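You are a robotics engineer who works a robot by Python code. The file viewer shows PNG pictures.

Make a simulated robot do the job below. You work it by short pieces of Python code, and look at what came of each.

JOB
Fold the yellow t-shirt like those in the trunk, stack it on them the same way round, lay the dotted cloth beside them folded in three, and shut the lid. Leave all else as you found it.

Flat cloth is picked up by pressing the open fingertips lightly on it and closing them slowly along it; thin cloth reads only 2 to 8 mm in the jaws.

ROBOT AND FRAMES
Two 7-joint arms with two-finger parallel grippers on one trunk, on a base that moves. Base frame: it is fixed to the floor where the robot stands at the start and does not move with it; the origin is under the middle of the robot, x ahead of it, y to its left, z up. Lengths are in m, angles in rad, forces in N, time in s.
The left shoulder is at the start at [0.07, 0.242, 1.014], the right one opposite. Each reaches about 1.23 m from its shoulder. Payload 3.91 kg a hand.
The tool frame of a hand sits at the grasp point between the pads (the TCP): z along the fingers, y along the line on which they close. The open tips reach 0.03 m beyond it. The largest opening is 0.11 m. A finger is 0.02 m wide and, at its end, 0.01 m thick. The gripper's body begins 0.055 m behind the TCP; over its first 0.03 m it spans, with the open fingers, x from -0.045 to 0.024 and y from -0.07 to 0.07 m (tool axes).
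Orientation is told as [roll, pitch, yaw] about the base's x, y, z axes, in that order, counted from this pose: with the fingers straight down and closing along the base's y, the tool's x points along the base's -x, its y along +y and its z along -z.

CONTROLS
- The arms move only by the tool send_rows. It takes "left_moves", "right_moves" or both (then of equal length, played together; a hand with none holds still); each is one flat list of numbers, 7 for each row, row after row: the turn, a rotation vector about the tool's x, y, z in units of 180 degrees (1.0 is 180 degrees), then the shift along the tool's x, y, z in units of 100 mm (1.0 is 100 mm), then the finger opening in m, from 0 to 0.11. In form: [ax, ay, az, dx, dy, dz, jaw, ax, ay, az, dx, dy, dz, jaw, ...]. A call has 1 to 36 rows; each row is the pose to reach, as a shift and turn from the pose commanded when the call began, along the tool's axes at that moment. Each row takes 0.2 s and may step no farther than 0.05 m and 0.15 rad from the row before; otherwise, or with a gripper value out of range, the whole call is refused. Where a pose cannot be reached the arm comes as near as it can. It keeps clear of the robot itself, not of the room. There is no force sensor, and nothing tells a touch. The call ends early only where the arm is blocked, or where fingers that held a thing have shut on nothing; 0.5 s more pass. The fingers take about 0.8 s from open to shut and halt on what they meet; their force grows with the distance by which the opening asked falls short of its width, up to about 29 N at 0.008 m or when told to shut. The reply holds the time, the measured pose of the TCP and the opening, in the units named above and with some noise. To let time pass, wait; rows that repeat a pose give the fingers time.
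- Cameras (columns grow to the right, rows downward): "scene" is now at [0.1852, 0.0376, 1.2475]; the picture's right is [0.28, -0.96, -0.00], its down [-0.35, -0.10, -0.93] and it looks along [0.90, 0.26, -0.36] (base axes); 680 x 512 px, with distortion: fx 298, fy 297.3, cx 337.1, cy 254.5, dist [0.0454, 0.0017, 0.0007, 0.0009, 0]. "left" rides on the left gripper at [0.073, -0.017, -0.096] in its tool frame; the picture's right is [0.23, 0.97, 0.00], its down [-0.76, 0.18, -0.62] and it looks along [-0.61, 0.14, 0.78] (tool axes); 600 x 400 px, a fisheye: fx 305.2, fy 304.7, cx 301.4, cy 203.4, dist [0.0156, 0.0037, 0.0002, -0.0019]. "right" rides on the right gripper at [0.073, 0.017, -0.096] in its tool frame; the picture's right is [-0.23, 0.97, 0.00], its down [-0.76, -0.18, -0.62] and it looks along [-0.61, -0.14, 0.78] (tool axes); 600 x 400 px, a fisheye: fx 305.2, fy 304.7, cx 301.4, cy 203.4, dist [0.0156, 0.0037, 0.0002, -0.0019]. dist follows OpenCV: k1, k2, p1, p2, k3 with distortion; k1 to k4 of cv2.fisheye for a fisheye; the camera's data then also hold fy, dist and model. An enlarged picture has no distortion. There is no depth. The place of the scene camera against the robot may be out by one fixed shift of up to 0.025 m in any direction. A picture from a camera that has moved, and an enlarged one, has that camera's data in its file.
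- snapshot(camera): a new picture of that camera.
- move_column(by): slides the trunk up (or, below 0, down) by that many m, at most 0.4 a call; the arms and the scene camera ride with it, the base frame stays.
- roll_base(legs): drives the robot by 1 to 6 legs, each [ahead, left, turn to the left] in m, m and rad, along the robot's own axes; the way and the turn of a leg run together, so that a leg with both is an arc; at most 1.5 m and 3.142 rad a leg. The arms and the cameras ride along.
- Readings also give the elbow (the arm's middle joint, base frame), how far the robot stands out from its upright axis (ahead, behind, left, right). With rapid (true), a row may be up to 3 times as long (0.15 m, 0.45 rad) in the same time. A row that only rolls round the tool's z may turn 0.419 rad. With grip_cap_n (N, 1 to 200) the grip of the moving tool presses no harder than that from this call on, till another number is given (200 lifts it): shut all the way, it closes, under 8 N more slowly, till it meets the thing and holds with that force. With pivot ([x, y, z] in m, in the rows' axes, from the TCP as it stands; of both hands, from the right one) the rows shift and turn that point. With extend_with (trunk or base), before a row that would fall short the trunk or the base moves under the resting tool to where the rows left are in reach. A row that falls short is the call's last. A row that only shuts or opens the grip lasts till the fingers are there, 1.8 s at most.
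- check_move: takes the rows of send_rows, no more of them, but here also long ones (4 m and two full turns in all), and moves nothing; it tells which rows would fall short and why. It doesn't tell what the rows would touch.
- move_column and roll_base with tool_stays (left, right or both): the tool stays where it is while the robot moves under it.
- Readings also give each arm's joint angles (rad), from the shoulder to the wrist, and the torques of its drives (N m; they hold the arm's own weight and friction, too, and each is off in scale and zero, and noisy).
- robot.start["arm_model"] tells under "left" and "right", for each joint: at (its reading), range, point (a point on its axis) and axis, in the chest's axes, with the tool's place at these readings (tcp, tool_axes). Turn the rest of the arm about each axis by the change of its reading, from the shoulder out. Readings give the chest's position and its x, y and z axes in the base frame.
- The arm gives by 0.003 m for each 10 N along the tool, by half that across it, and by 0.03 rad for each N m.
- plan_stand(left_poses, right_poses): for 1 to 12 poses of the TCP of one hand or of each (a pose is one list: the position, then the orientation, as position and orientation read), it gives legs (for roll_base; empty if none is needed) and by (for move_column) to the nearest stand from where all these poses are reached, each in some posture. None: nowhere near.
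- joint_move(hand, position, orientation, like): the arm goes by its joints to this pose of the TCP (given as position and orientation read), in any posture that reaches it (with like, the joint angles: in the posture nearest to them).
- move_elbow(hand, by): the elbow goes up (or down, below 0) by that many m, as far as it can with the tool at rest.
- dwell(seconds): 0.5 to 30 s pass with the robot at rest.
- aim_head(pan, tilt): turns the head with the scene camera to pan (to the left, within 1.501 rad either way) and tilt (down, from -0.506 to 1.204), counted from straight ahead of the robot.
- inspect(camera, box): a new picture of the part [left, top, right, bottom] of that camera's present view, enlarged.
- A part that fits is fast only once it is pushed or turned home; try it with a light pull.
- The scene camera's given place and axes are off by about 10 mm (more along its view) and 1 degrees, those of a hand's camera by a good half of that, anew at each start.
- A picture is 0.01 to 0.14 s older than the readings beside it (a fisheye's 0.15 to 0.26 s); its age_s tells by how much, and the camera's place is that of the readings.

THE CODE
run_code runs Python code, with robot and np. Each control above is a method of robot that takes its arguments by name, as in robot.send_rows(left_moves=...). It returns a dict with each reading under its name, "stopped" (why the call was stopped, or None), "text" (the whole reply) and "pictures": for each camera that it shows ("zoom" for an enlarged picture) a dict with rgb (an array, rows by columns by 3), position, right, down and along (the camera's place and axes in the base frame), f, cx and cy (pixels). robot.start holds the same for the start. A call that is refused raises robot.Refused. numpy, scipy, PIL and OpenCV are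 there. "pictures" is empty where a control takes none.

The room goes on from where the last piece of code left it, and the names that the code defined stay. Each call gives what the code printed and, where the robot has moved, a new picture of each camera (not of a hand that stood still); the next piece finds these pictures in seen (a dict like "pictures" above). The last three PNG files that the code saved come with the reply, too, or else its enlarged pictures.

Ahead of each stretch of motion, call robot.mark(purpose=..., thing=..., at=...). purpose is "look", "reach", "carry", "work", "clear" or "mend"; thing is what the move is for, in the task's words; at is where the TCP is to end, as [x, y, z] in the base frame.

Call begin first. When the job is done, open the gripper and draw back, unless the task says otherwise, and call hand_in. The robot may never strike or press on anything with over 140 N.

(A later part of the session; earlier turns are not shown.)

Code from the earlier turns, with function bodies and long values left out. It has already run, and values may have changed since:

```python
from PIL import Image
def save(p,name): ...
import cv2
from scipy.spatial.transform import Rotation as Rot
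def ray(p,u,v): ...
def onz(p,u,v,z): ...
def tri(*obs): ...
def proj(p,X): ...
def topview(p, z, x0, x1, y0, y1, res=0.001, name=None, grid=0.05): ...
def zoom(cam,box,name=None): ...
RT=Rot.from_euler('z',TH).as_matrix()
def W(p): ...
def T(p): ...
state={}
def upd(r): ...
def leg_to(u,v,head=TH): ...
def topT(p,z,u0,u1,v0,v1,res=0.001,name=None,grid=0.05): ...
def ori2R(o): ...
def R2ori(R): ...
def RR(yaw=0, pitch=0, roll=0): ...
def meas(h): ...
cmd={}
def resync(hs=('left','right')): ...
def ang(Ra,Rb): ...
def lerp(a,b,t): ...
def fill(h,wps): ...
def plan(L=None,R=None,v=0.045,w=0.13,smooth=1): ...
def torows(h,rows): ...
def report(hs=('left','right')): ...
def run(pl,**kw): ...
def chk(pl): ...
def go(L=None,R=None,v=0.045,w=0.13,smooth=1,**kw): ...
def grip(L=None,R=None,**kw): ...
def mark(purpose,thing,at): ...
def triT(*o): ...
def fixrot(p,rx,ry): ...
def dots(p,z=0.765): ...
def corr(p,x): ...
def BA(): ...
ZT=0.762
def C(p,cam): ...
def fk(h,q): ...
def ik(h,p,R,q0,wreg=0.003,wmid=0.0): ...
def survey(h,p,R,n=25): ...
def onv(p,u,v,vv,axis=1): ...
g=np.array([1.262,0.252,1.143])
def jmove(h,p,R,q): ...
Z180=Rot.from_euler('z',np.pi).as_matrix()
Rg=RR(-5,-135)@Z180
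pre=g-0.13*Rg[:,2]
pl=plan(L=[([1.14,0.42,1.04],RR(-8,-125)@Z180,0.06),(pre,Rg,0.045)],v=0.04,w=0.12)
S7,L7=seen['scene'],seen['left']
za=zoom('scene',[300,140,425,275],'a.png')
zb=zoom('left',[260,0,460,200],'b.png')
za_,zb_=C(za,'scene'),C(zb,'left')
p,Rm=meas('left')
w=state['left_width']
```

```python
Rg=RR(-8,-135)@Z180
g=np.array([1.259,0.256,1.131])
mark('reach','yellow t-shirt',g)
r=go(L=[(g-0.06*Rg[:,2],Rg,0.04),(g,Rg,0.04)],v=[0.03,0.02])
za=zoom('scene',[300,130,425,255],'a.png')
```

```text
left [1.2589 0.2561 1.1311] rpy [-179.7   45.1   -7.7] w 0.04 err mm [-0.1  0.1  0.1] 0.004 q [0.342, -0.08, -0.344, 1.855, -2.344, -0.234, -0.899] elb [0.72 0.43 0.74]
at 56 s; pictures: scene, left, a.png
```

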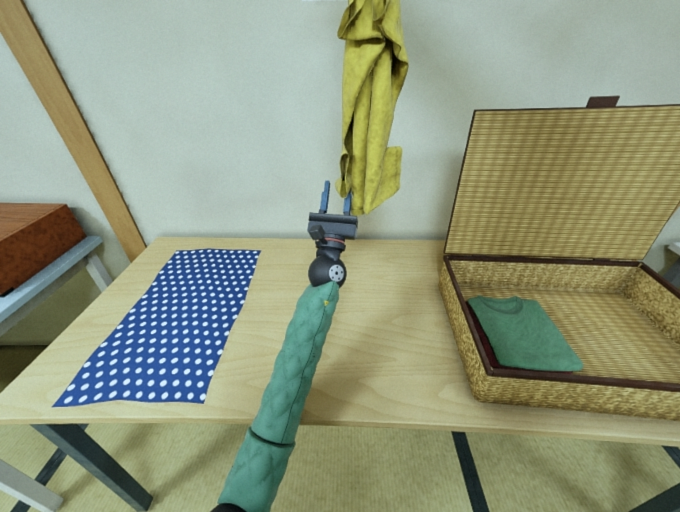

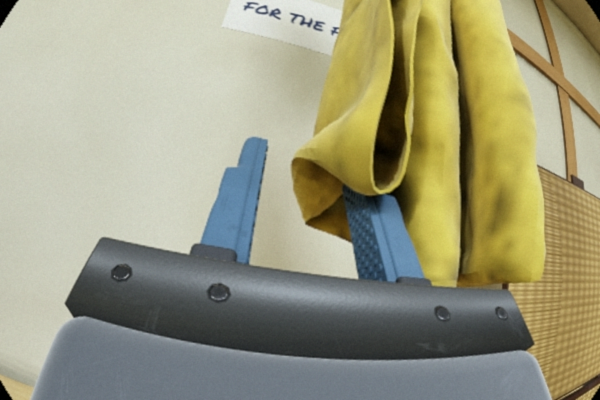

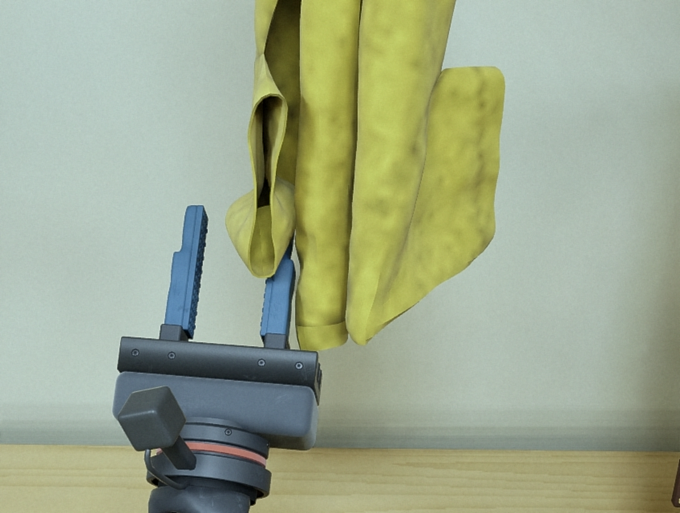

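```python
g2=g+np.array([0,-0.008,0])+0.008*Rg[:,2]
mark('mend','yellow t-shirt',g2)
r=run({'left':[(g-0.018*Rg[:,2],Rg,0.04),(g-0.035*Rg[:,2]+[0,-0.003,0],Rg,0.05),(g2-0.04*Rg[:,2],Rg,0.055),(g2-0.028*Rg[:,2],Rg,0.055),(g2-0.014*Rg[:,2],Rg,0.055),(g2,Rg,0.055)]})
za=zoom('scene',[300,130,425,255],'a.png')
```

```text
left [1.2649 0.2469 1.1362] rpy [179.7  45.2  -8. ] w 0.0549 err mm [ 0.3 -0.3 -0.5] 0.007 q [0.354, -0.101, -0.344, 1.841, -2.34, -0.232, -0.913] elb [0.73 0.41 0.74]
at 58 s; pictures: scene, left, a.png
```

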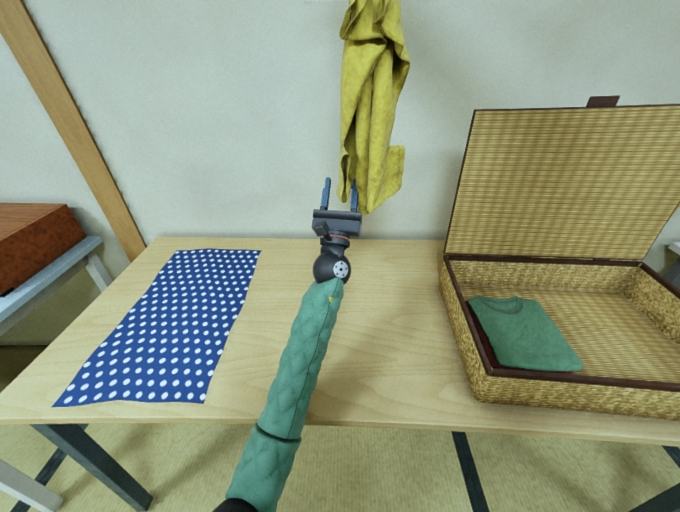

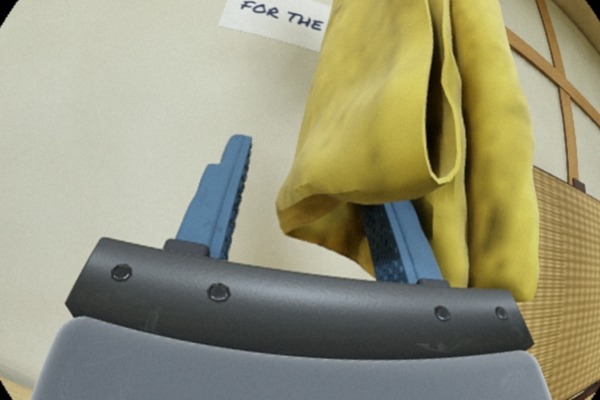

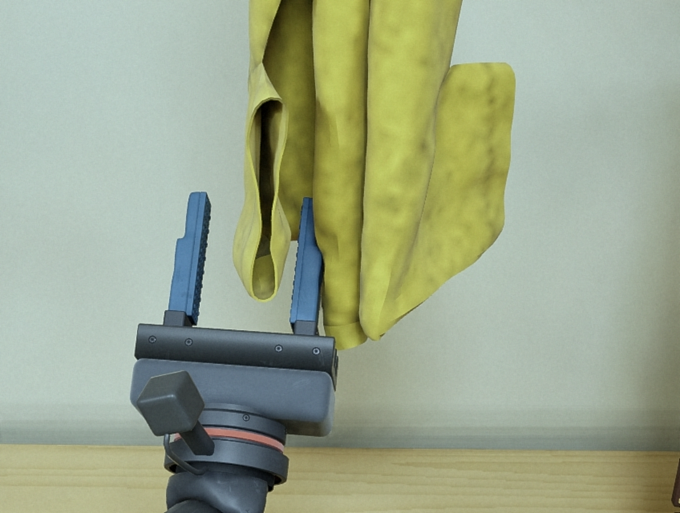

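```python
mark('work','yellow t-shirt',g2)
r=grip(L=0.0)
print(np.degrees(ang(cmd['left'][1],RR(-90,0))))
for t in np.linspace(0,1,6): print(lerp(cmd['left'],(g2,RR(-90,0),0),t)[1].T.round(2).tolist())
pl=plan(L=[([1.17,0.36,1.25],lerp(cmd['left'],(g2,RR(-90,-10),0),0.5)[1],0),([1.12,0.36,1.43],RR(-90,-10),0)],R=[([1.27,0.12,1.52],RR(-95),0),([1.24,0.02,1.38],RR(-95),0)],v=0.03,w=0.12)
chk(pl)
```

```text
left [1.265  0.2467 1.1361] rpy [-180.    44.8   -7.8] w 0.0025 err mm [ 0.4 -0.5 -0.6] 0.005 q [0.358, -0.093, -0.351, 1.838, -2.342, -0.243, -0.909] elb [0.73 0.42 0.74]
150.9191614320958
[[-0.7, 0.1, 0.71], [-0.14, -0.99, 0.0], [0.7, -0.1, 0.71]]
[[-0.43, 0.27, 0.86], [0.08, -0.94, 0.34], [0.9, 0.21, 0.38]]
[[-0.16, 0.51, 0.84], [0.39, -0.75, 0.53], [0.91, 0.41, -0.08]]
[[0.03, 0.76, 0.65], [0.69, -0.49, 0.53], [0.72, 0.44, -0.54]]
[[0.09, 0.93, 0.34], [0.92, -0.21, 0.34], [0.39, 0.29, -0.88]]
[[-0.0, 1.0, 0.0], [1.0, 0.0, -0.0], [0.0, 0.0, -1.0]]
23 rows: every row is in reach
at 59 s; pictures: scene, left
```

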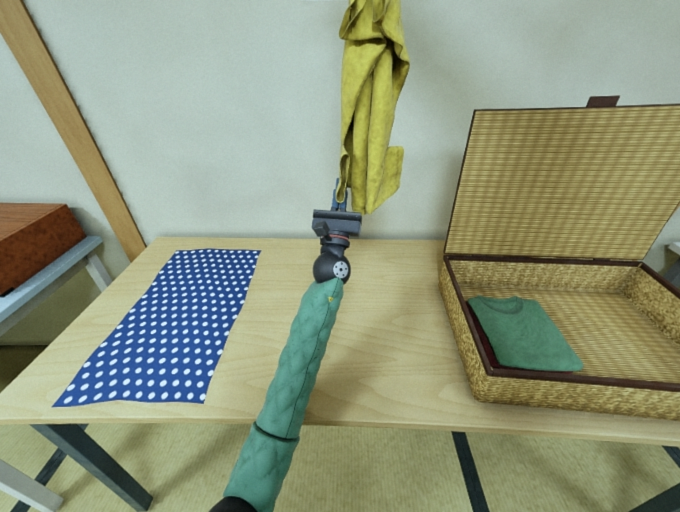

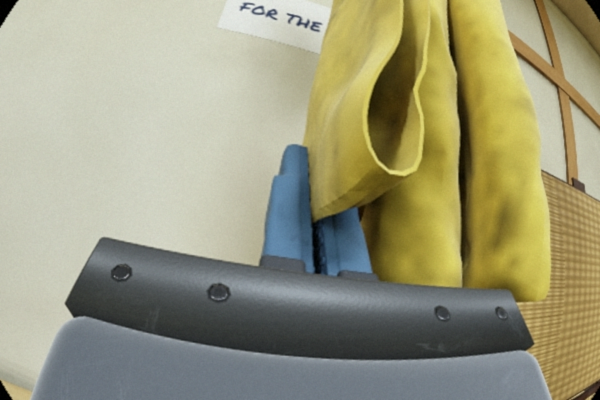

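```python
mark('work','yellow t-shirt',[1.12,0.36,1.43])
r=run(pl)
```

```text
left [1.1204 0.3603 1.4291] rpy [  0.  -10.  -90.1] w 0.0025 err mm [ 0.4  0.3 -0.9] 0.002 q [1.972, 0.688, -1.332, 1.763, 2.058, -1.808, -0.368] elb [0.9  0.8  1.41]
right [1.2389 0.0183 1.3811] rpy [ -0.3   0.  -94.8] w 0.0065 err mm [-1.1 -1.7  1.1] 0.006 q [2.421, 0.628, -2.178, 1.562, -0.922, 1.559, -0.752] elb [ 0.83 -0.29  1.56]
at 69 s; pictures: scene, right, left
```

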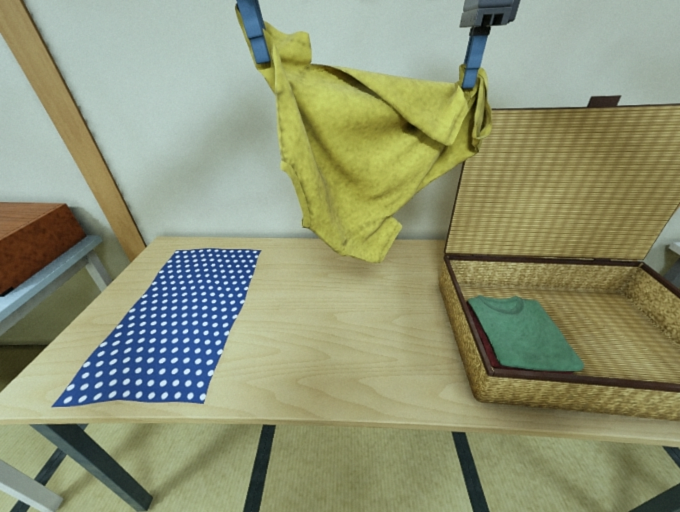

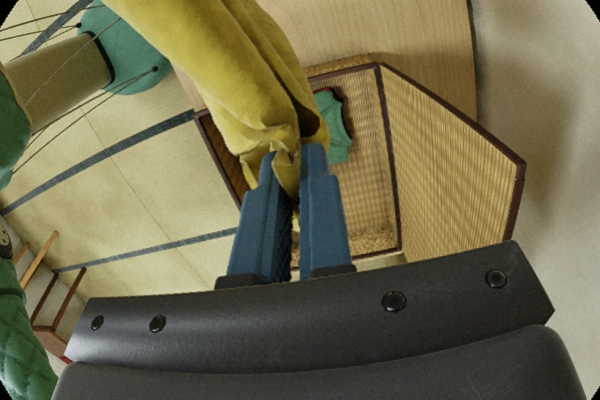

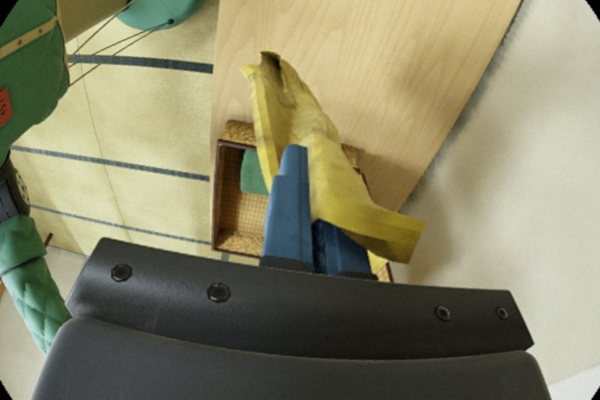

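```python
za=zoom('scene',[200,0,500,280],'a.png')
mark('clear','yellow t-shirt',[1.24,0.02,1.38])
r=grip(R=0.06)
r=upd(robot.dwell(seconds=1.5))
zb=zoom('scene',[150,0,420,330],'b.png')
```

```text
right [1.2381 0.0183 1.3818] rpy [  0.    0.1 -95.3] w 0.0596 err mm [-1.9 -1.7  1.8] 0.006 q [2.423, 0.63, -2.176, 1.566, -0.923, 1.555, -0.742] elb [ 0.83 -0.3   1.56]
at 73 s; pictures: scene, right, a.png, b.png
```

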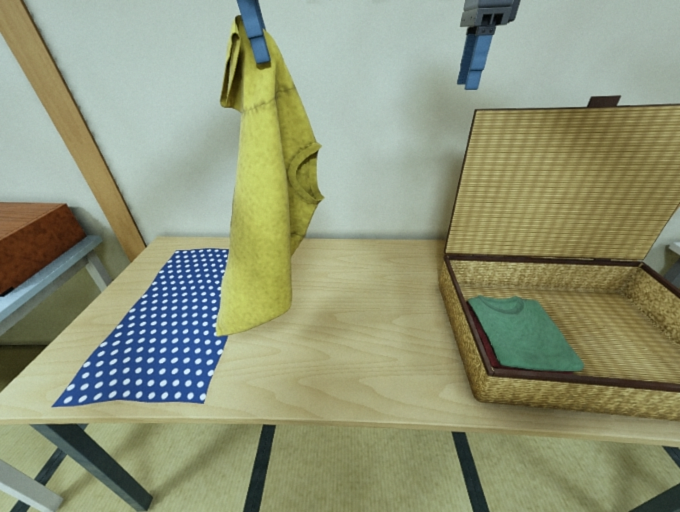

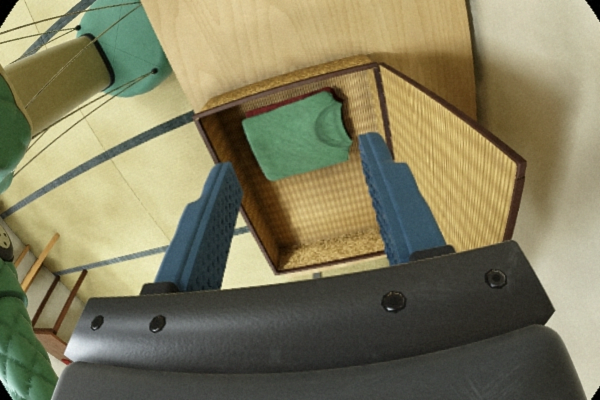

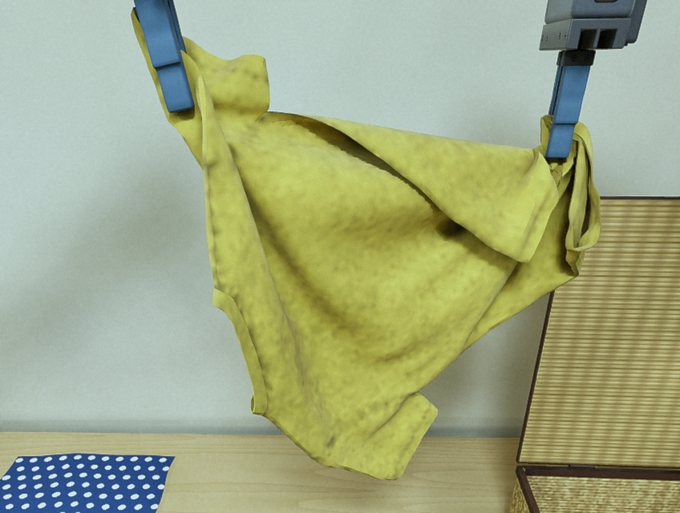

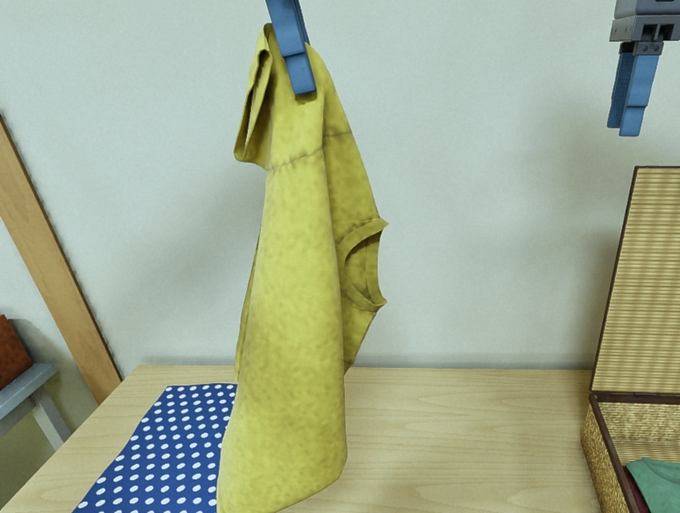

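```python
R8=seen['right']
za=zoom('scene',[240,120,380,280],'a.png')
L8=robot.snapshot(camera='left')['pictures']['left']; save(L8,'b.png')
zc=zoom('left',[180,0,460,260],'c.png')
```

```text
at 76 s; pictures: a.png, b.png, c.png
```

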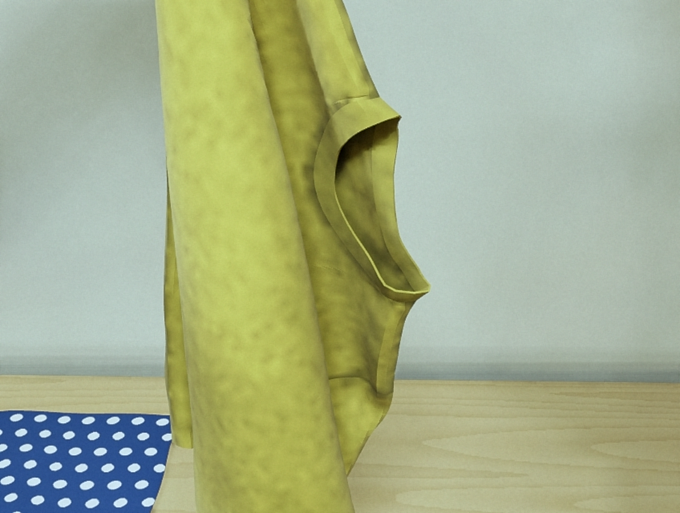

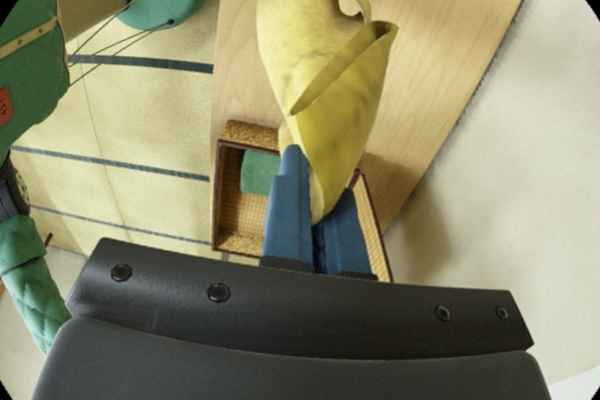

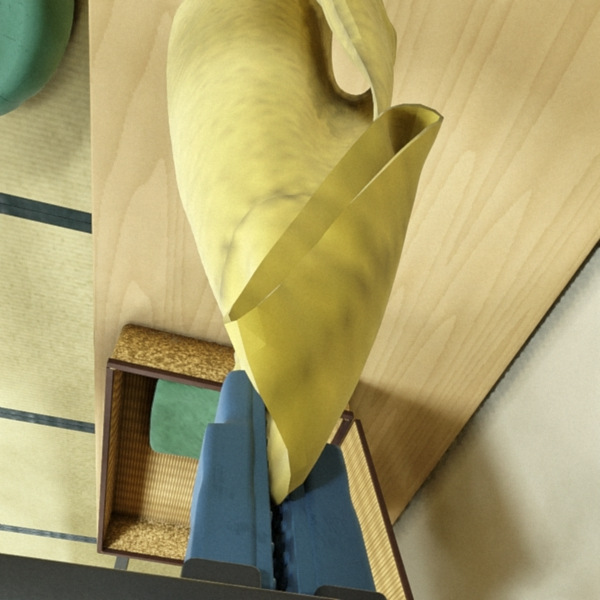

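```python
za_=C(za,'scene')
for uu in (1.08,1.13,1.18): print(onv(za_,400,118,uu,0),onv(za_,430,292,uu,0),onv(za_,392,392,uu,0))
preR=np.array([1.12,0.14,1.09])
pl=plan(R=[(preR,RR(-90,80),0.07)],v=0.04,w=0.12); chk(pl)
q=np.array(state['right_joint angles'])
for p_,R_,_ in pl['right'][::2]:
    q,e=ik('right',p_,R_,q,0.003,0.002); print(q.round(2),round(e,4),fk('right',q)[0][3].round(2))
```

```text
[1.08   0.2669 1.2792] [1.08   0.2516 1.1822] [1.08   0.2741 1.1146]
[1.13   0.2695 1.2625] [1.13   0.2526 1.1554] [1.13   0.2774 1.0807]
[1.18   0.2721 1.2459] [1.18   0.2535 1.1286] [1.18   0.2808 1.0467]
12 rows: every row is in reach
[ 2.33  0.69 -2.08  1.6  -0.94  1.5  -0.71] 0.0 [ 0.85 -0.32  1.52]
[ 2.21  0.8  -1.96  1.72 -0.91  1.33 -0.68] 0.0 [ 0.85 -0.37  1.46]
[ 2.07  0.9  -1.87  1.83 -0.88  1.14 -0.69] 0.0 [ 0.85 -0.4   1.4 ]
[ 1.9   0.97 -1.78  1.91 -0.83  0.93 -0.77] 0.0 [ 0.84 -0.43  1.33]
[ 1.7   1.02 -1.68  1.98 -0.73  0.75 -0.94] 0.0 [ 0.84 -0.45  1.27]
[ 1.43  1.04 -1.52  2.02 -0.56  0.62 -1.2 ] 0.0 [ 0.83 -0.45  1.19]
at 79 s; pictures: scene
```

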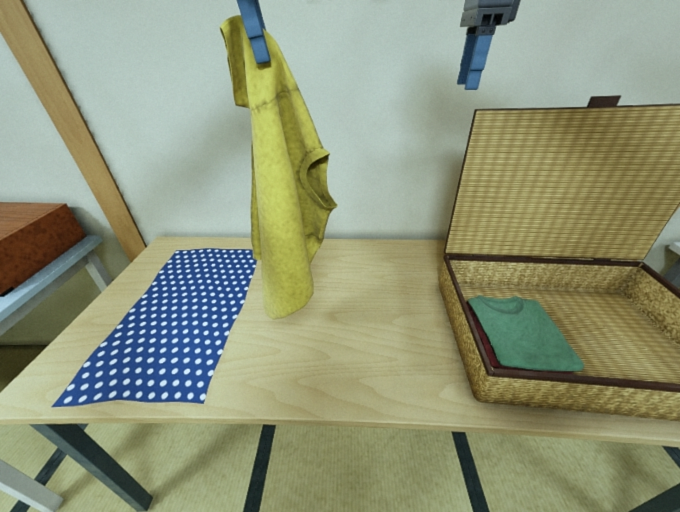

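```python
preR=np.array([1.11,0.12,1.11])
mark('reach','yellow t-shirt',[1.12,0.28,1.1])
r=go(R=[(preR,RR(-90,80),0.07)],v=0.04,w=0.12)
r=upd(robot.dwell(seconds=8))
fr=[]
for i in range(4):
    fr.append(robot.snapshot(camera='scene')['pictures']['scene']['rgb'][0:350,190:380]); robot.dwell(seconds=0.5)
Image.fromarray(np.hstack(fr).astype(np.uint8)).save('a.png')
```

```text
right [1.1088 0.1186 1.111 ] rpy [ -0.5  80.2 -90.6] w 0.0686 err mm [-1.2 -1.4  1. ] 0.004 q [1.552, 1.093, -1.707, 2.077, -0.199, 0.557, -1.548] elb [ 0.8  -0.46  1.22]
at 93 s; pictures: scene, right, a.png
```

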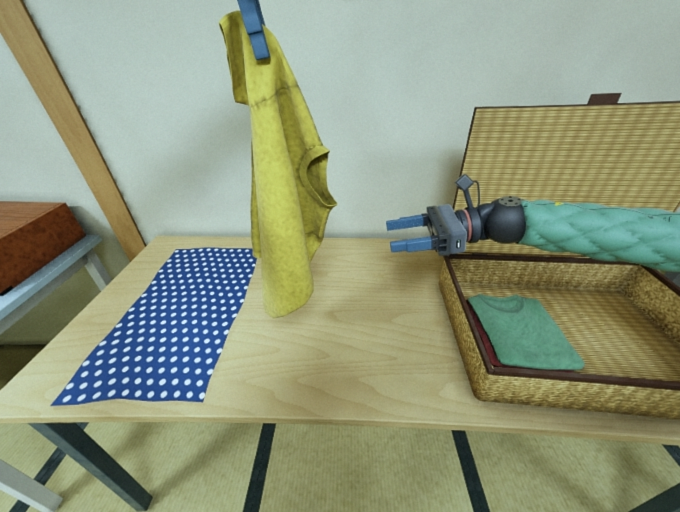

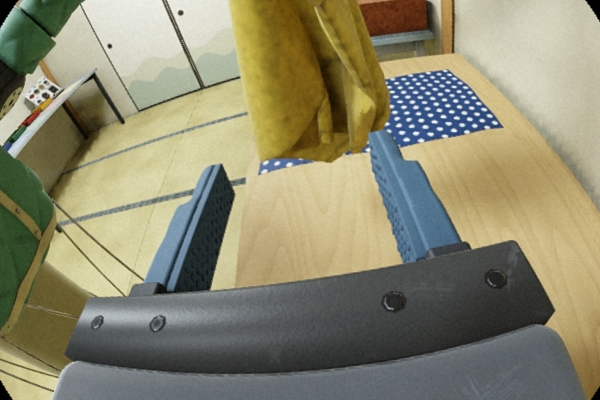

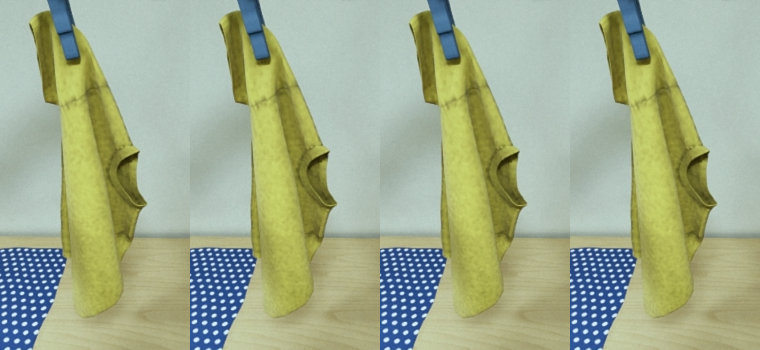

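```python
R9=seen['right']
za=zoom('scene',[260,135,400,280],'a.png')
zb=zoom('right',[240,0,410,170],'b.png')
```

```text
at 93 s; pictures: a.png, b.png
```

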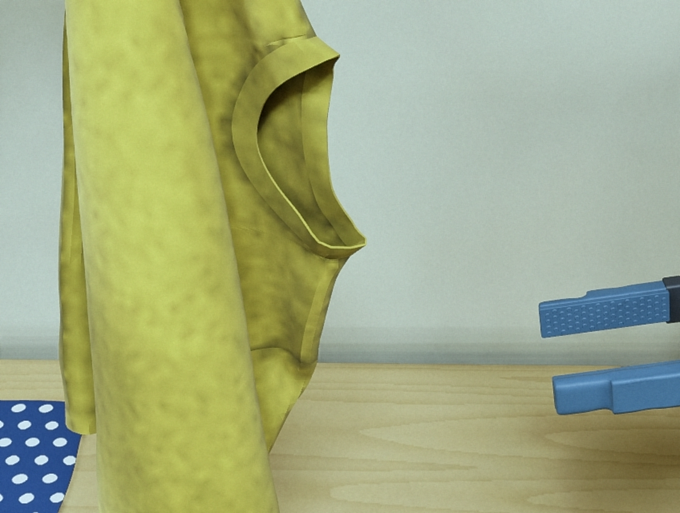

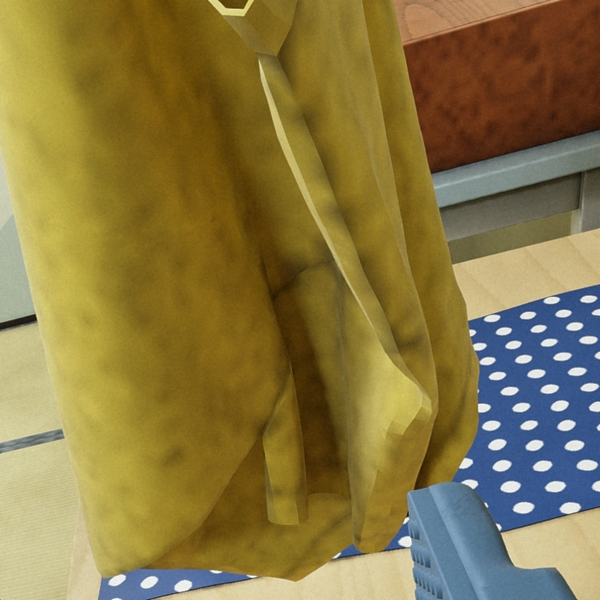

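```python
za_,zb_=C(za,'scene'),C(zb,'right')
print('neck',triT((za_,365,243),(zb_,236,12)))
print('band base',triT((za_,347,257),(zb_,268,55)))
for uv in [(330,235),(370,310),(400,365),(425,400)]:
    print('tip',uv,triT((za_,317,362),(zb_,*uv)))
print('mid',triT((za_,328,310),(zb_,320,205)))
p,Rm=meas('right'); w=state['right_width']
for sy in(-1,1):
    X=W(p+Rm@np.array([0,sy*(w/2+0.005),0.03])); print(proj(za_,X),proj(zb_,X))
```

```text
neck (array([1.1322, 0.2532, 1.1634]), [0.0023, 0.0023])
band base (array([1.1376, 0.2635, 1.1523]), [0.0018, 0.0018])
tip (330, 235) (array([1.1419, 0.2853, 1.0925]), [0.0103, 0.0103])
tip (370, 310) (array([1.1544, 0.2847, 1.0759]), [0.003, 0.003])
tip (400, 365) (array([1.1644, 0.2837, 1.0627]), [0.0029, 0.0029])
tip (425, 400) (array([1.1728, 0.2829, 1.0532]), [0.0067, 0.0067])
mid (array([1.145 , 0.2755, 1.1145]), [0.0009, 0.0009])
[[558.12412972 399.9068018 ]] [[ -4.66737151 611.89061991]]
[[542.27635509 324.14219516]] [[438.61384283 520.99202024]]
at 93 s; pictures: none, as the robot has not moved
```

```python
gR=np.array([1.154,0.279,1.078])
mark('reach','yellow t-shirt',gR)
r=go(R=[(gR-[0,0.07,0],RR(-90,86),0.055),(gR,RR(-90,86),0.055)],v=[0.035,0.02])
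za=zoom('scene',[260,135,400,280],'a.png')
```

```text
right [1.1525 0.2778 1.0789] rpy [ -0.2  86.  -90.3] w 0.0556 err mm [-1.5 -1.2  0.9] 0.002 q [1.396, 0.789, -1.604, 1.944, -0.11, 0.386, -1.676] elb [ 0.92 -0.36  1.16]
at 95 s; pictures: scene, right, a.png
```

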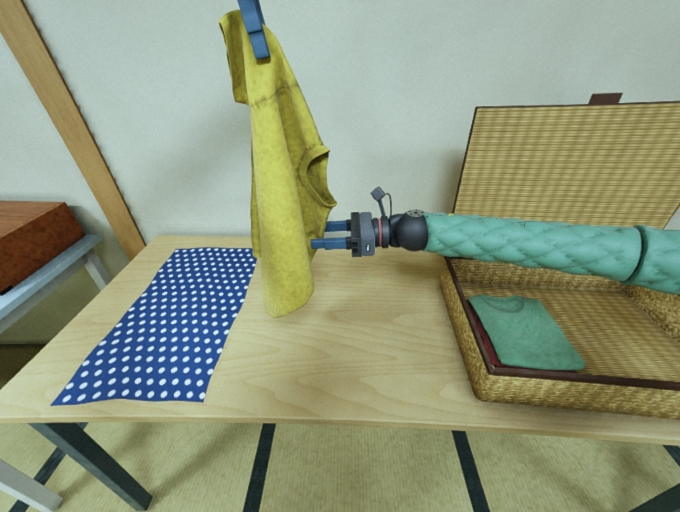

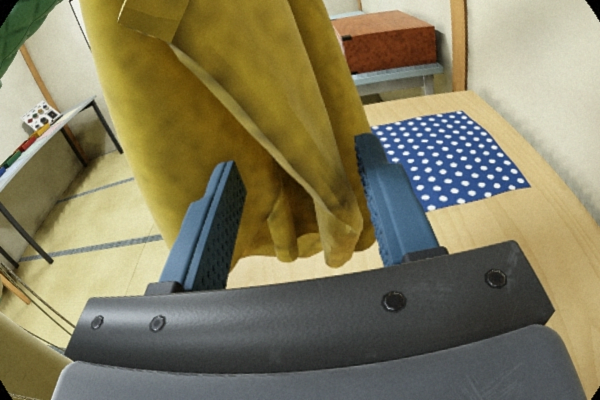

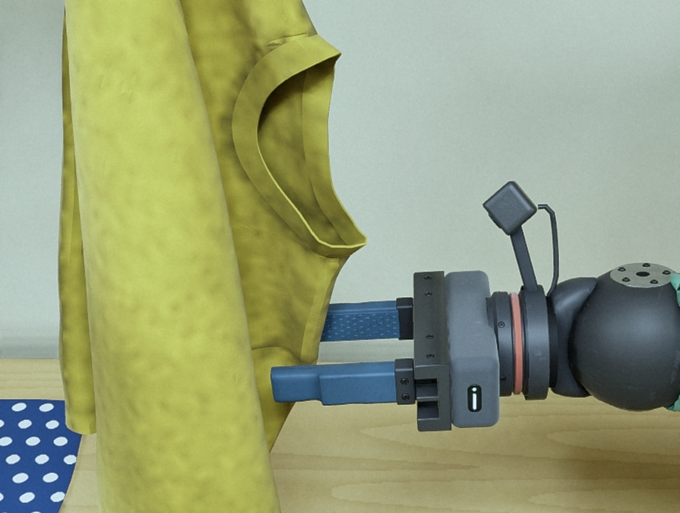

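```python
mark('work','yellow t-shirt',[1.15,0.07,1.36])
r=grip(R=0.0)
if state['right_width']>0.001:
    Lw=[];Rw=[]
    cL0=cmd['left'];cR0=cmd['right']
    for t in np.linspace(0,1,7)[1:]:
        l=lerp(cL0,(np.array([1.15,0.42,1.36]),RR(-90,-35),0),t); Lw.append(l)
        d0=cR0[0]-cL0[0]; a0=np.arctan2(-d0[1],-d0[2]); a=a0+(np.pi/2-a0)*t; rad=np.hypot(d0[1],d0[2])*(1-t)+0.35*t-0.015*np.sin(np.pi*t)
        Rw.append((l[0]+np.array([d0[0]*(1-t),-rad*np.sin(a),-rad*np.cos(a)]),RR(-90,86*(1-t)+10*t),0))
    pl=plan(L=Lw,R=Rw,v=0.035,w=0.11); c=chk(pl)
    if 'every row' in c['text']: r=run(pl)
```

```text
right [1.1521 0.278  1.0794] rpy [ -2.4  86.1 -92.4] w 0.0025 err mm [-1.9 -1.   1.4] 0.004 q [1.396, 0.787, -1.602, 1.946, -0.11, 0.386, -1.674] elb [ 0.92 -0.36  1.16]
13 rows: every row is in reach
left [1.1497 0.4205 1.36  ] rpy [  0.2 -34.9 -90.1] w 0.0025 err mm [-0.3  0.5  0. ] 0.003 q [1.738, 0.89, -1.213, 1.822, 2.124, -1.482, -0.529] elb [0.86 0.88 1.3 ]
right [1.149  0.0697 1.3617] rpy [  0.1  10.  -90. ] w 0.0025 err mm [-1.  -0.3  1.7] 0.002 q [2.491, 0.712, -2.162, 1.805, -0.813, 1.379, -0.7] elb [ 0.8  -0.33  1.56]
at 100 s; pictures: scene, right, left
```

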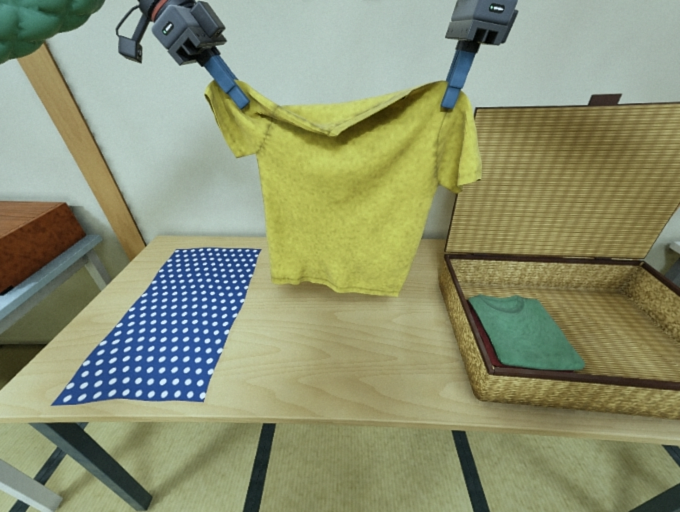

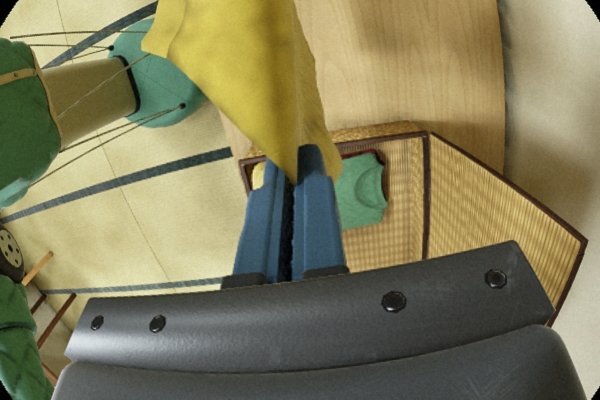

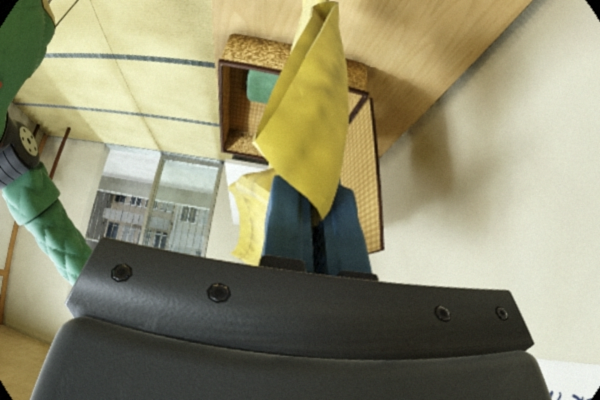

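```python
za=zoom('scene',[185,60,505,310],'a.png')
za_=C(za,'scene')
def frontview(p,u,v0,v1,z0,z1,res=0.001,name=None):
    zs_=np.arange(z1,z0,-res); vs=np.arange(v1,v0,-res); Z,V=np.meshgrid(zs_,vs,indexing='ij')
    uv=np.nan_to_num(proj(p,np.stack([np.full(Z.size,u),V.ravel(),Z.ravel()],1)@RT.T),nan=-10).astype(np.float32)
    im=cv2.remap(np.asarray(p['rgb']).astype(np.uint8),uv[:,0].reshape(Z.shape),uv[:,1].reshape(Z.shape),cv2.INTER_CUBIC)
    for z in np.arange(np.ceil(z0/.05)*.05,z1,.05): cv2.putText(im,'-%.2f'%z,(0,int((z1-z)/res)+4),0,0.4,(255,0,0),1)
    for v in np.arange(np.ceil(v0/.05)*.05,v1,.05): cv2.putText(im,'|%.2f'%v,(int((v1-v)/res)-2,12),0,0.4,(255,0,0),1)
    Image.fromarray(im).save(name)
frontview(za_,1.15,-0.05,0.55,0.8,1.42,0.001,'b.png')
```

```text
at 102 s; pictures: a.png, b.png
```

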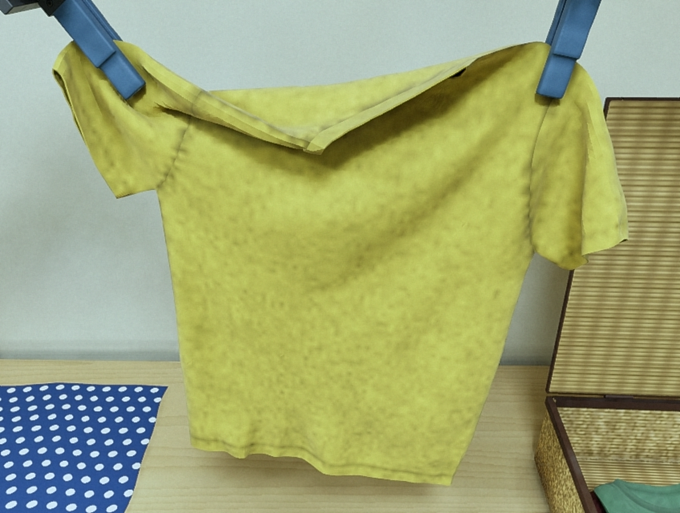

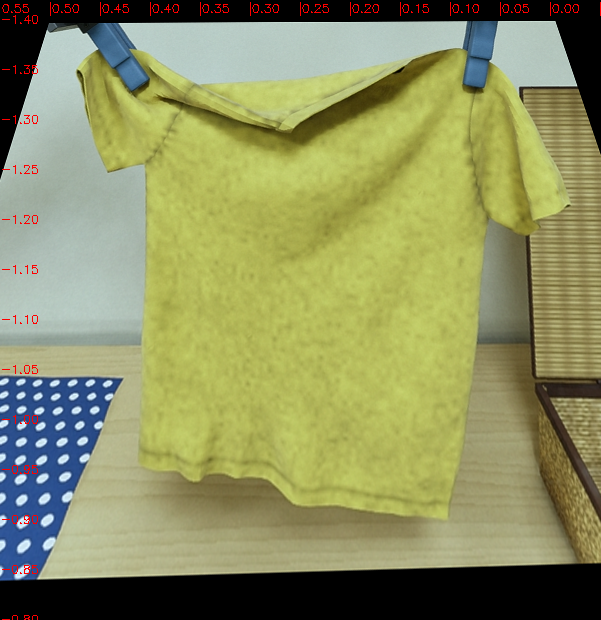

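```python
def Ry(d): return Rot.from_euler('y',np.radians(d)).as_matrix()
def tip2tcp(tip,R): return np.array(tip,float)-0.03*R[:,2]
def ease(n):
    t=np.arange(1,n+1)/n; return t*t*(3-2*t)
vL,vR=0.418,0.088
def pose_pair(uL,hL,uR,hR,roll):
    RL=Ry(-roll*0.85)@RR(-90,-35); RRr=Ry(-roll)@RR(-90,10)
    return (tip2tcp([uL,vL,ZT+hL],RL),RL,0),(tip2tcp([uR,vR,ZT+hR],RRr),RRr,0)
a,b=pose_pair(1.50,0.40,1.50,0.45,25)
print(a[0],b[0],np.linalg.norm(a[0]-b[0]),np.linalg.norm(cmd['left'][0]-cmd['right'][0]))
rowsL=[lerp(cmd['left'],a,t) for t in ease(16)]; rowsR=[lerp(cmd['right'],b,t) for t in ease(16)]
n=18
for t in (np.arange(1,n+1)/n):
    k=0.5*t+0.5*t*t*(3-2*t)
    hL=0.40-(0.40-0.085)*np.sin(k*np.pi/2)**0.0*(1-(1-k)**1.25); uL=1.50-0.41*k
    th=k*np.pi/2*0.9
    l,r_=pose_pair(uL,hL,uL-0.05*np.sin(th),hL+0.05*np.cos(th),25+28*k)
    rowsL.append(l);rowsR.append(r_)
pl={'left':rowsL,'right':rowsR}
for l,r_ in list(zip(rowsL,rowsR))[15::3]: print(l[0].round(3),r_[0].round(3),round(np.linalg.norm(l[0]-r_[0]),3))
c=chk(pl)
for h in pl:
    q=np.array(state[h+'_joint angles'])
    for p_,R_,_ in pl[h][3::5]:
        q,e=ik(h,p_,R_,q,0.003,0.002); print(h,q.round(2),round(e,4),fk(h,q)[0][3].round(2))
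```

```text
[1.49109324 0.43520729 1.18490368] [1.48751407 0.08279055 1.23877617] 0.35652855776646086 0.35
[1.491 0.435 1.185] [1.488 0.083 1.239] 0.357
[1.441 0.435 1.138] [1.428 0.083 1.191] 0.357
[1.367 0.435 1.072] [1.342 0.083 1.12 ] 0.357
[1.282 0.435 1.   ] [1.244 0.083 1.04 ] 0.357
[1.196 0.435 0.935] [1.149 0.083 0.964] 0.357
[1.123 0.435 0.888] [1.069 0.083 0.905] 0.357
[1.073 0.435 0.864] [1.017 0.083 0.873] 0.357
34 rows: right hand would fall short: row 31, 32, 33, 34 (row 31: joint 5 at its end (1 is at the shoulder); short by 0.006 m and 0.0 rad; another posture of the arm reaches the last pose; with extend_with the robot looks for a place from which the rows are in reach)
left [ 1.7   0.85 -1.24  1.72  2.05 -1.45 -0.64] 0.0 [0.88 0.87 1.29]
left [ 1.61  0.72 -1.29  1.44  1.9  -1.33 -0.93] 0.0 [0.93 0.82 1.26]
left [ 1.55  0.57 -1.28  1.11  1.82 -1.23 -1.2 ] 0.0 [0.98 0.75 1.23]
left [ 1.46  0.66 -1.28  1.3   1.75 -1.11 -1.15] 0.0 [0.95 0.79 1.19]
left [ 1.28  0.89 -1.31  1.74  1.51 -0.84 -0.98] 0.0 [0.86 0.88 1.13]
left [ 1.01  1.05 -1.29  2.07  1.06 -0.64 -0.73] 0.0001 [0.76 0.93 1.08]
left [ 0.75  1.13 -1.21  2.23  0.65 -0.56 -0.53] 0.0001 [0.69 0.96 1.05]
right [ 2.36  0.69 -2.09  1.71 -0.93  1.36 -0.72] 0.0 [ 0.84 -0.32  1.52]
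right [ 2.17  0.59 -2.04  1.46 -1.13  1.21 -0.83] 0.0 [ 0.92 -0.27  1.48]
right [ 2.    0.48 -1.99  1.19 -1.26  1.09 -0.94] 0.0 [ 0.98 -0.22  1.42]
right [ 1.98  0.59 -1.98  1.43 -1.46  0.98 -0.76] 0.0 [ 0.96 -0.27  1.4 ]
right [ 1.84  0.81 -1.93  1.94 -2.04  0.95 -0.28] 0.0001 [ 0.91 -0.37  1.32]
right [ 1.53  0.94 -1.9   2.29 -2.69  1.1   0.07] 0.0001 [ 0.87 -0.42  1.2 ]
right [ 0.14  0.73 -0.53  2.43 -2.86  1.29 -0.76] 0.0396 [ 0.61 -0.35  0.82]
at 102 s; pictures: scene
```

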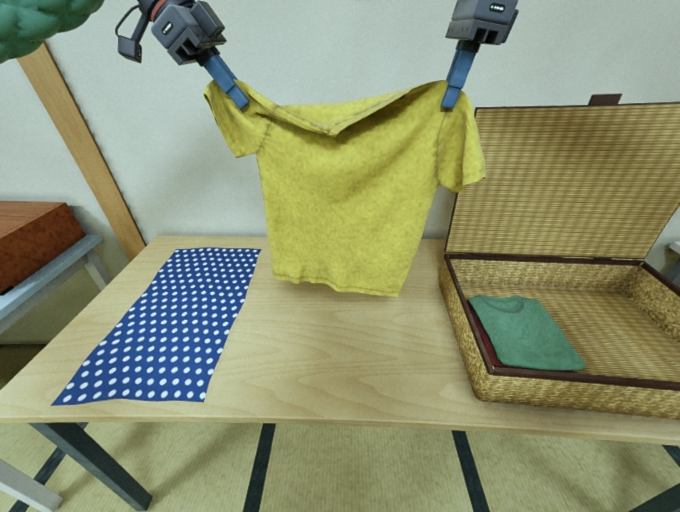

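```python
def mkdrape(pr,rollf,du):
    def pp(uL,hL,uR,hR,roll,k):
        RL=Ry(-roll)@RR(-90,-35); RRr=Ry(-roll)@RR(-90,10+(pr-10)*k)
        return (tip2tcp([uL,vL,ZT+hL],RL),RL,0),(tip2tcp([uR,vR+0.004*k,ZT+hR],RRr),RRr,0)
    a,b=pp(1.50,0.40,1.50,0.45,22,0)
    rowsL=[lerp(cmd['left'],a,t) for t in ease(16)]; rowsR=[lerp(cmd['right'],b,t) for t in ease(16)]
    for t in (np.arange(1,19)/18):
        k=0.5*t+0.5*t*t*(3-2*t)
        hL=0.40-(0.40-0.085)*(1-(1-k)**1.25); uL=1.50-du*k; th=k*np.pi/2*0.9
        l,r_=pp(uL,hL,uL-0.05*np.sin(th),hL+0.05*np.cos(th),22+(rollf-22)*k,k); rowsL.append(l);rowsR.append(r_)
    return {'left':rowsL,'right':rowsR}
for pr,rf in ((10,42),(25,45),(30,50)):
    pl=mkdrape(pr,rf,0.40)
    p2={h:x+[(x[-1][0]-[0.0,0,0.06],x[-1][1],0),(x[-1][0]-[0.05,0,0.02],x[-1][1],0)] for h,x in pl.items()}
    print(pr,rf,end=' ');chk(p2)
```

```text
10 42 36 rows: right hand would fall short: row 35, 36 (row 35: joint 5 at its end (1 is at the shoulder); short by 0.013 m and 0.0 rad; another posture of the arm reaches the last pose; with extend_with the robot looks for a place from which the rows are in reach)
25 45 36 rows: every row is in reach
30 50 36 rows: every row is in reach
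at 102 s; pictures: scene
```

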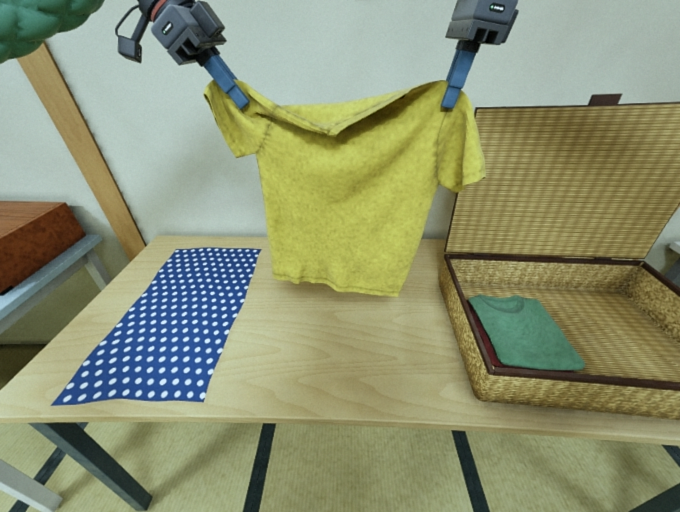

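```python
pl=mkdrape(25,45,0.40)
mark('carry','yellow t-shirt',pl['right'][-1][0])
r=run(pl)
za=zoom('scene',[200,220,470,440],'a.png')
```

```text
left [1.0822 0.4352 0.865 ] rpy [  50.6  -23.9 -116.2] w 0.0025 err mm [-0.4  0.   0.6] 0.002 q [0.897, 1.145, -1.365, 2.227, 0.607, -0.532, -0.443] elb [0.7  0.96 1.08]
right [1.0298 0.0787 0.8756] rpy [ 48.   17.3 -71.8] w 0.0025 err mm [-1.6 -0.6  1.6] 0.004 q [1.126, 1.114, -1.667, 2.396, -2.876, 0.857, -0.024] elb [ 0.76 -0.47  1.11]
at 110 s; pictures: scene, right, left, a.png
```

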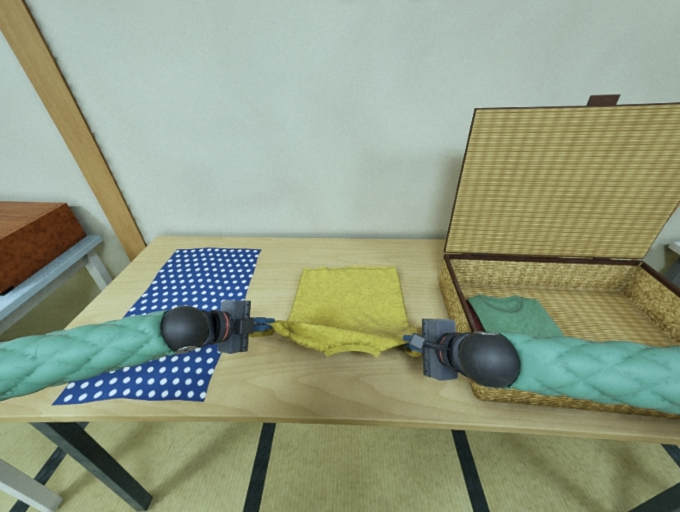

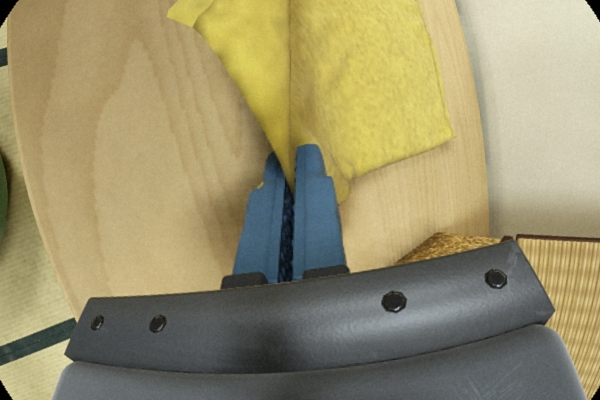

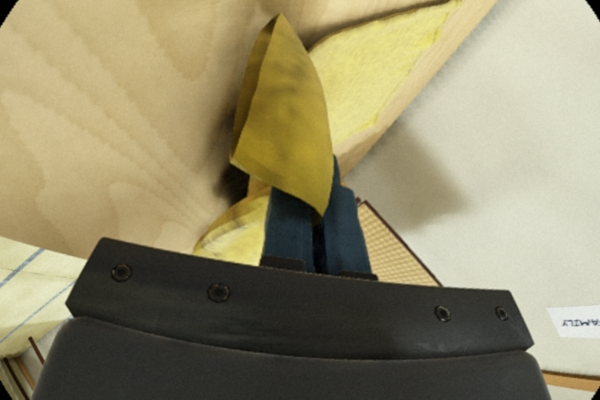

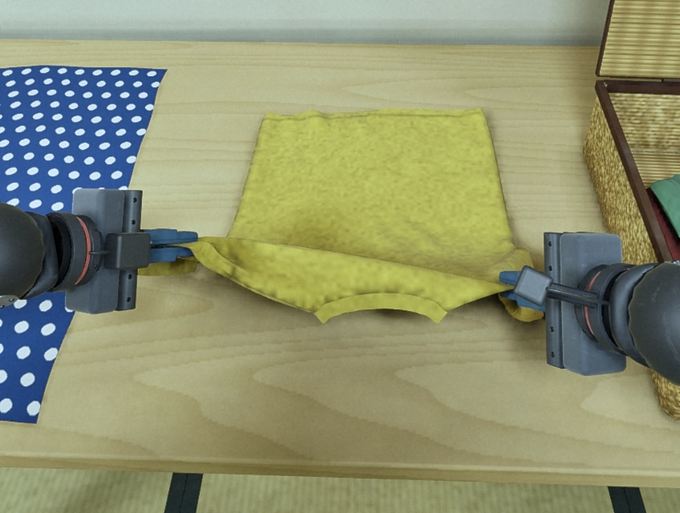

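```python
za_=C(za,'scene'); Rr=C(seen['right'],'right'); Ll=C(seen['left'],'left')
print('hem',T(onz(za_,265,115,ZT+0.003)).round(3),T(onz(za_,484,110,ZT+0.003)).round(3),triT((za_,484,110),(Rr,454,137)))
print('neck R',triT((za_,438,323),(Rr,168,15)),'neck L',triT((za_,323,323),(Ll,194,249)))
print('sides',T(onz(za_,233,225,ZT+0.005)).round(3),T(onz(za_,512,240,ZT+0.005)).round(3))
zb=zoom('scene',[370,300,470,380],'b.png')
```

```text
hem [1.422 0.382 0.765] [1.443 0.05  0.765] (array([1.4282, 0.0558, 0.7761]), [0.0023, 0.0023])
neck R (array([0.9996, 0.1634, 0.8596]), [0.001, 0.001]) neck L (array([1.0227, 0.2736, 0.8234]), [0.0003, 0.0003])
sides [1.2   0.396 0.767] [1.185 0.051 0.767]
at 110 s; pictures: b.png
```

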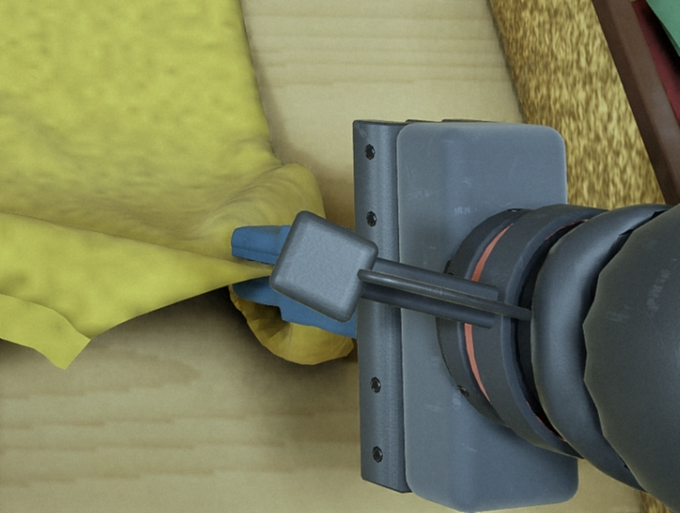

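```python
pL=cmd['left'][0]; pR=cmd['right'][0]
RRr=Ry(-43)@RR(-90,29)
pl=plan(L=[(pL+[-0.035,0,-0.03],),([pL[0]-0.05,pL[1],0.804],)],R=[(pR+[-0.033,0,-0.037],),([pR[0]-0.047,pR[1],0.804],RRr)],v=0.014)
c=chk(pl)
if 'every row' in c['text']:
    mark('carry','yellow t-shirt',pl['right'][-1][0]); r=run(pl)
    za=zoom('scene',[200,240,470,440],'a.png')
```

```text
7 rows: every row is in reach
left [1.0333 0.4357 0.8044] rpy [  50.6  -23.9 -116.2] w 0.0025 err mm [0.7 0.5 0.4] 0.002 q [0.723, 1.154, -1.337, 2.243, 0.386, -0.497, -0.344] elb [0.67 0.96 1.04]
right [0.9824 0.0785 0.8056] rpy [ 46.9  20.8 -69.2] w 0.0025 err mm [-2.  -0.8  1.6] 0.002 q [0.457, 1.087, -1.11, 2.372, -2.868, 0.785, -0.318] elb [ 0.66 -0.47  0.98]
at 112 s; pictures: scene, right, left, a.png
```

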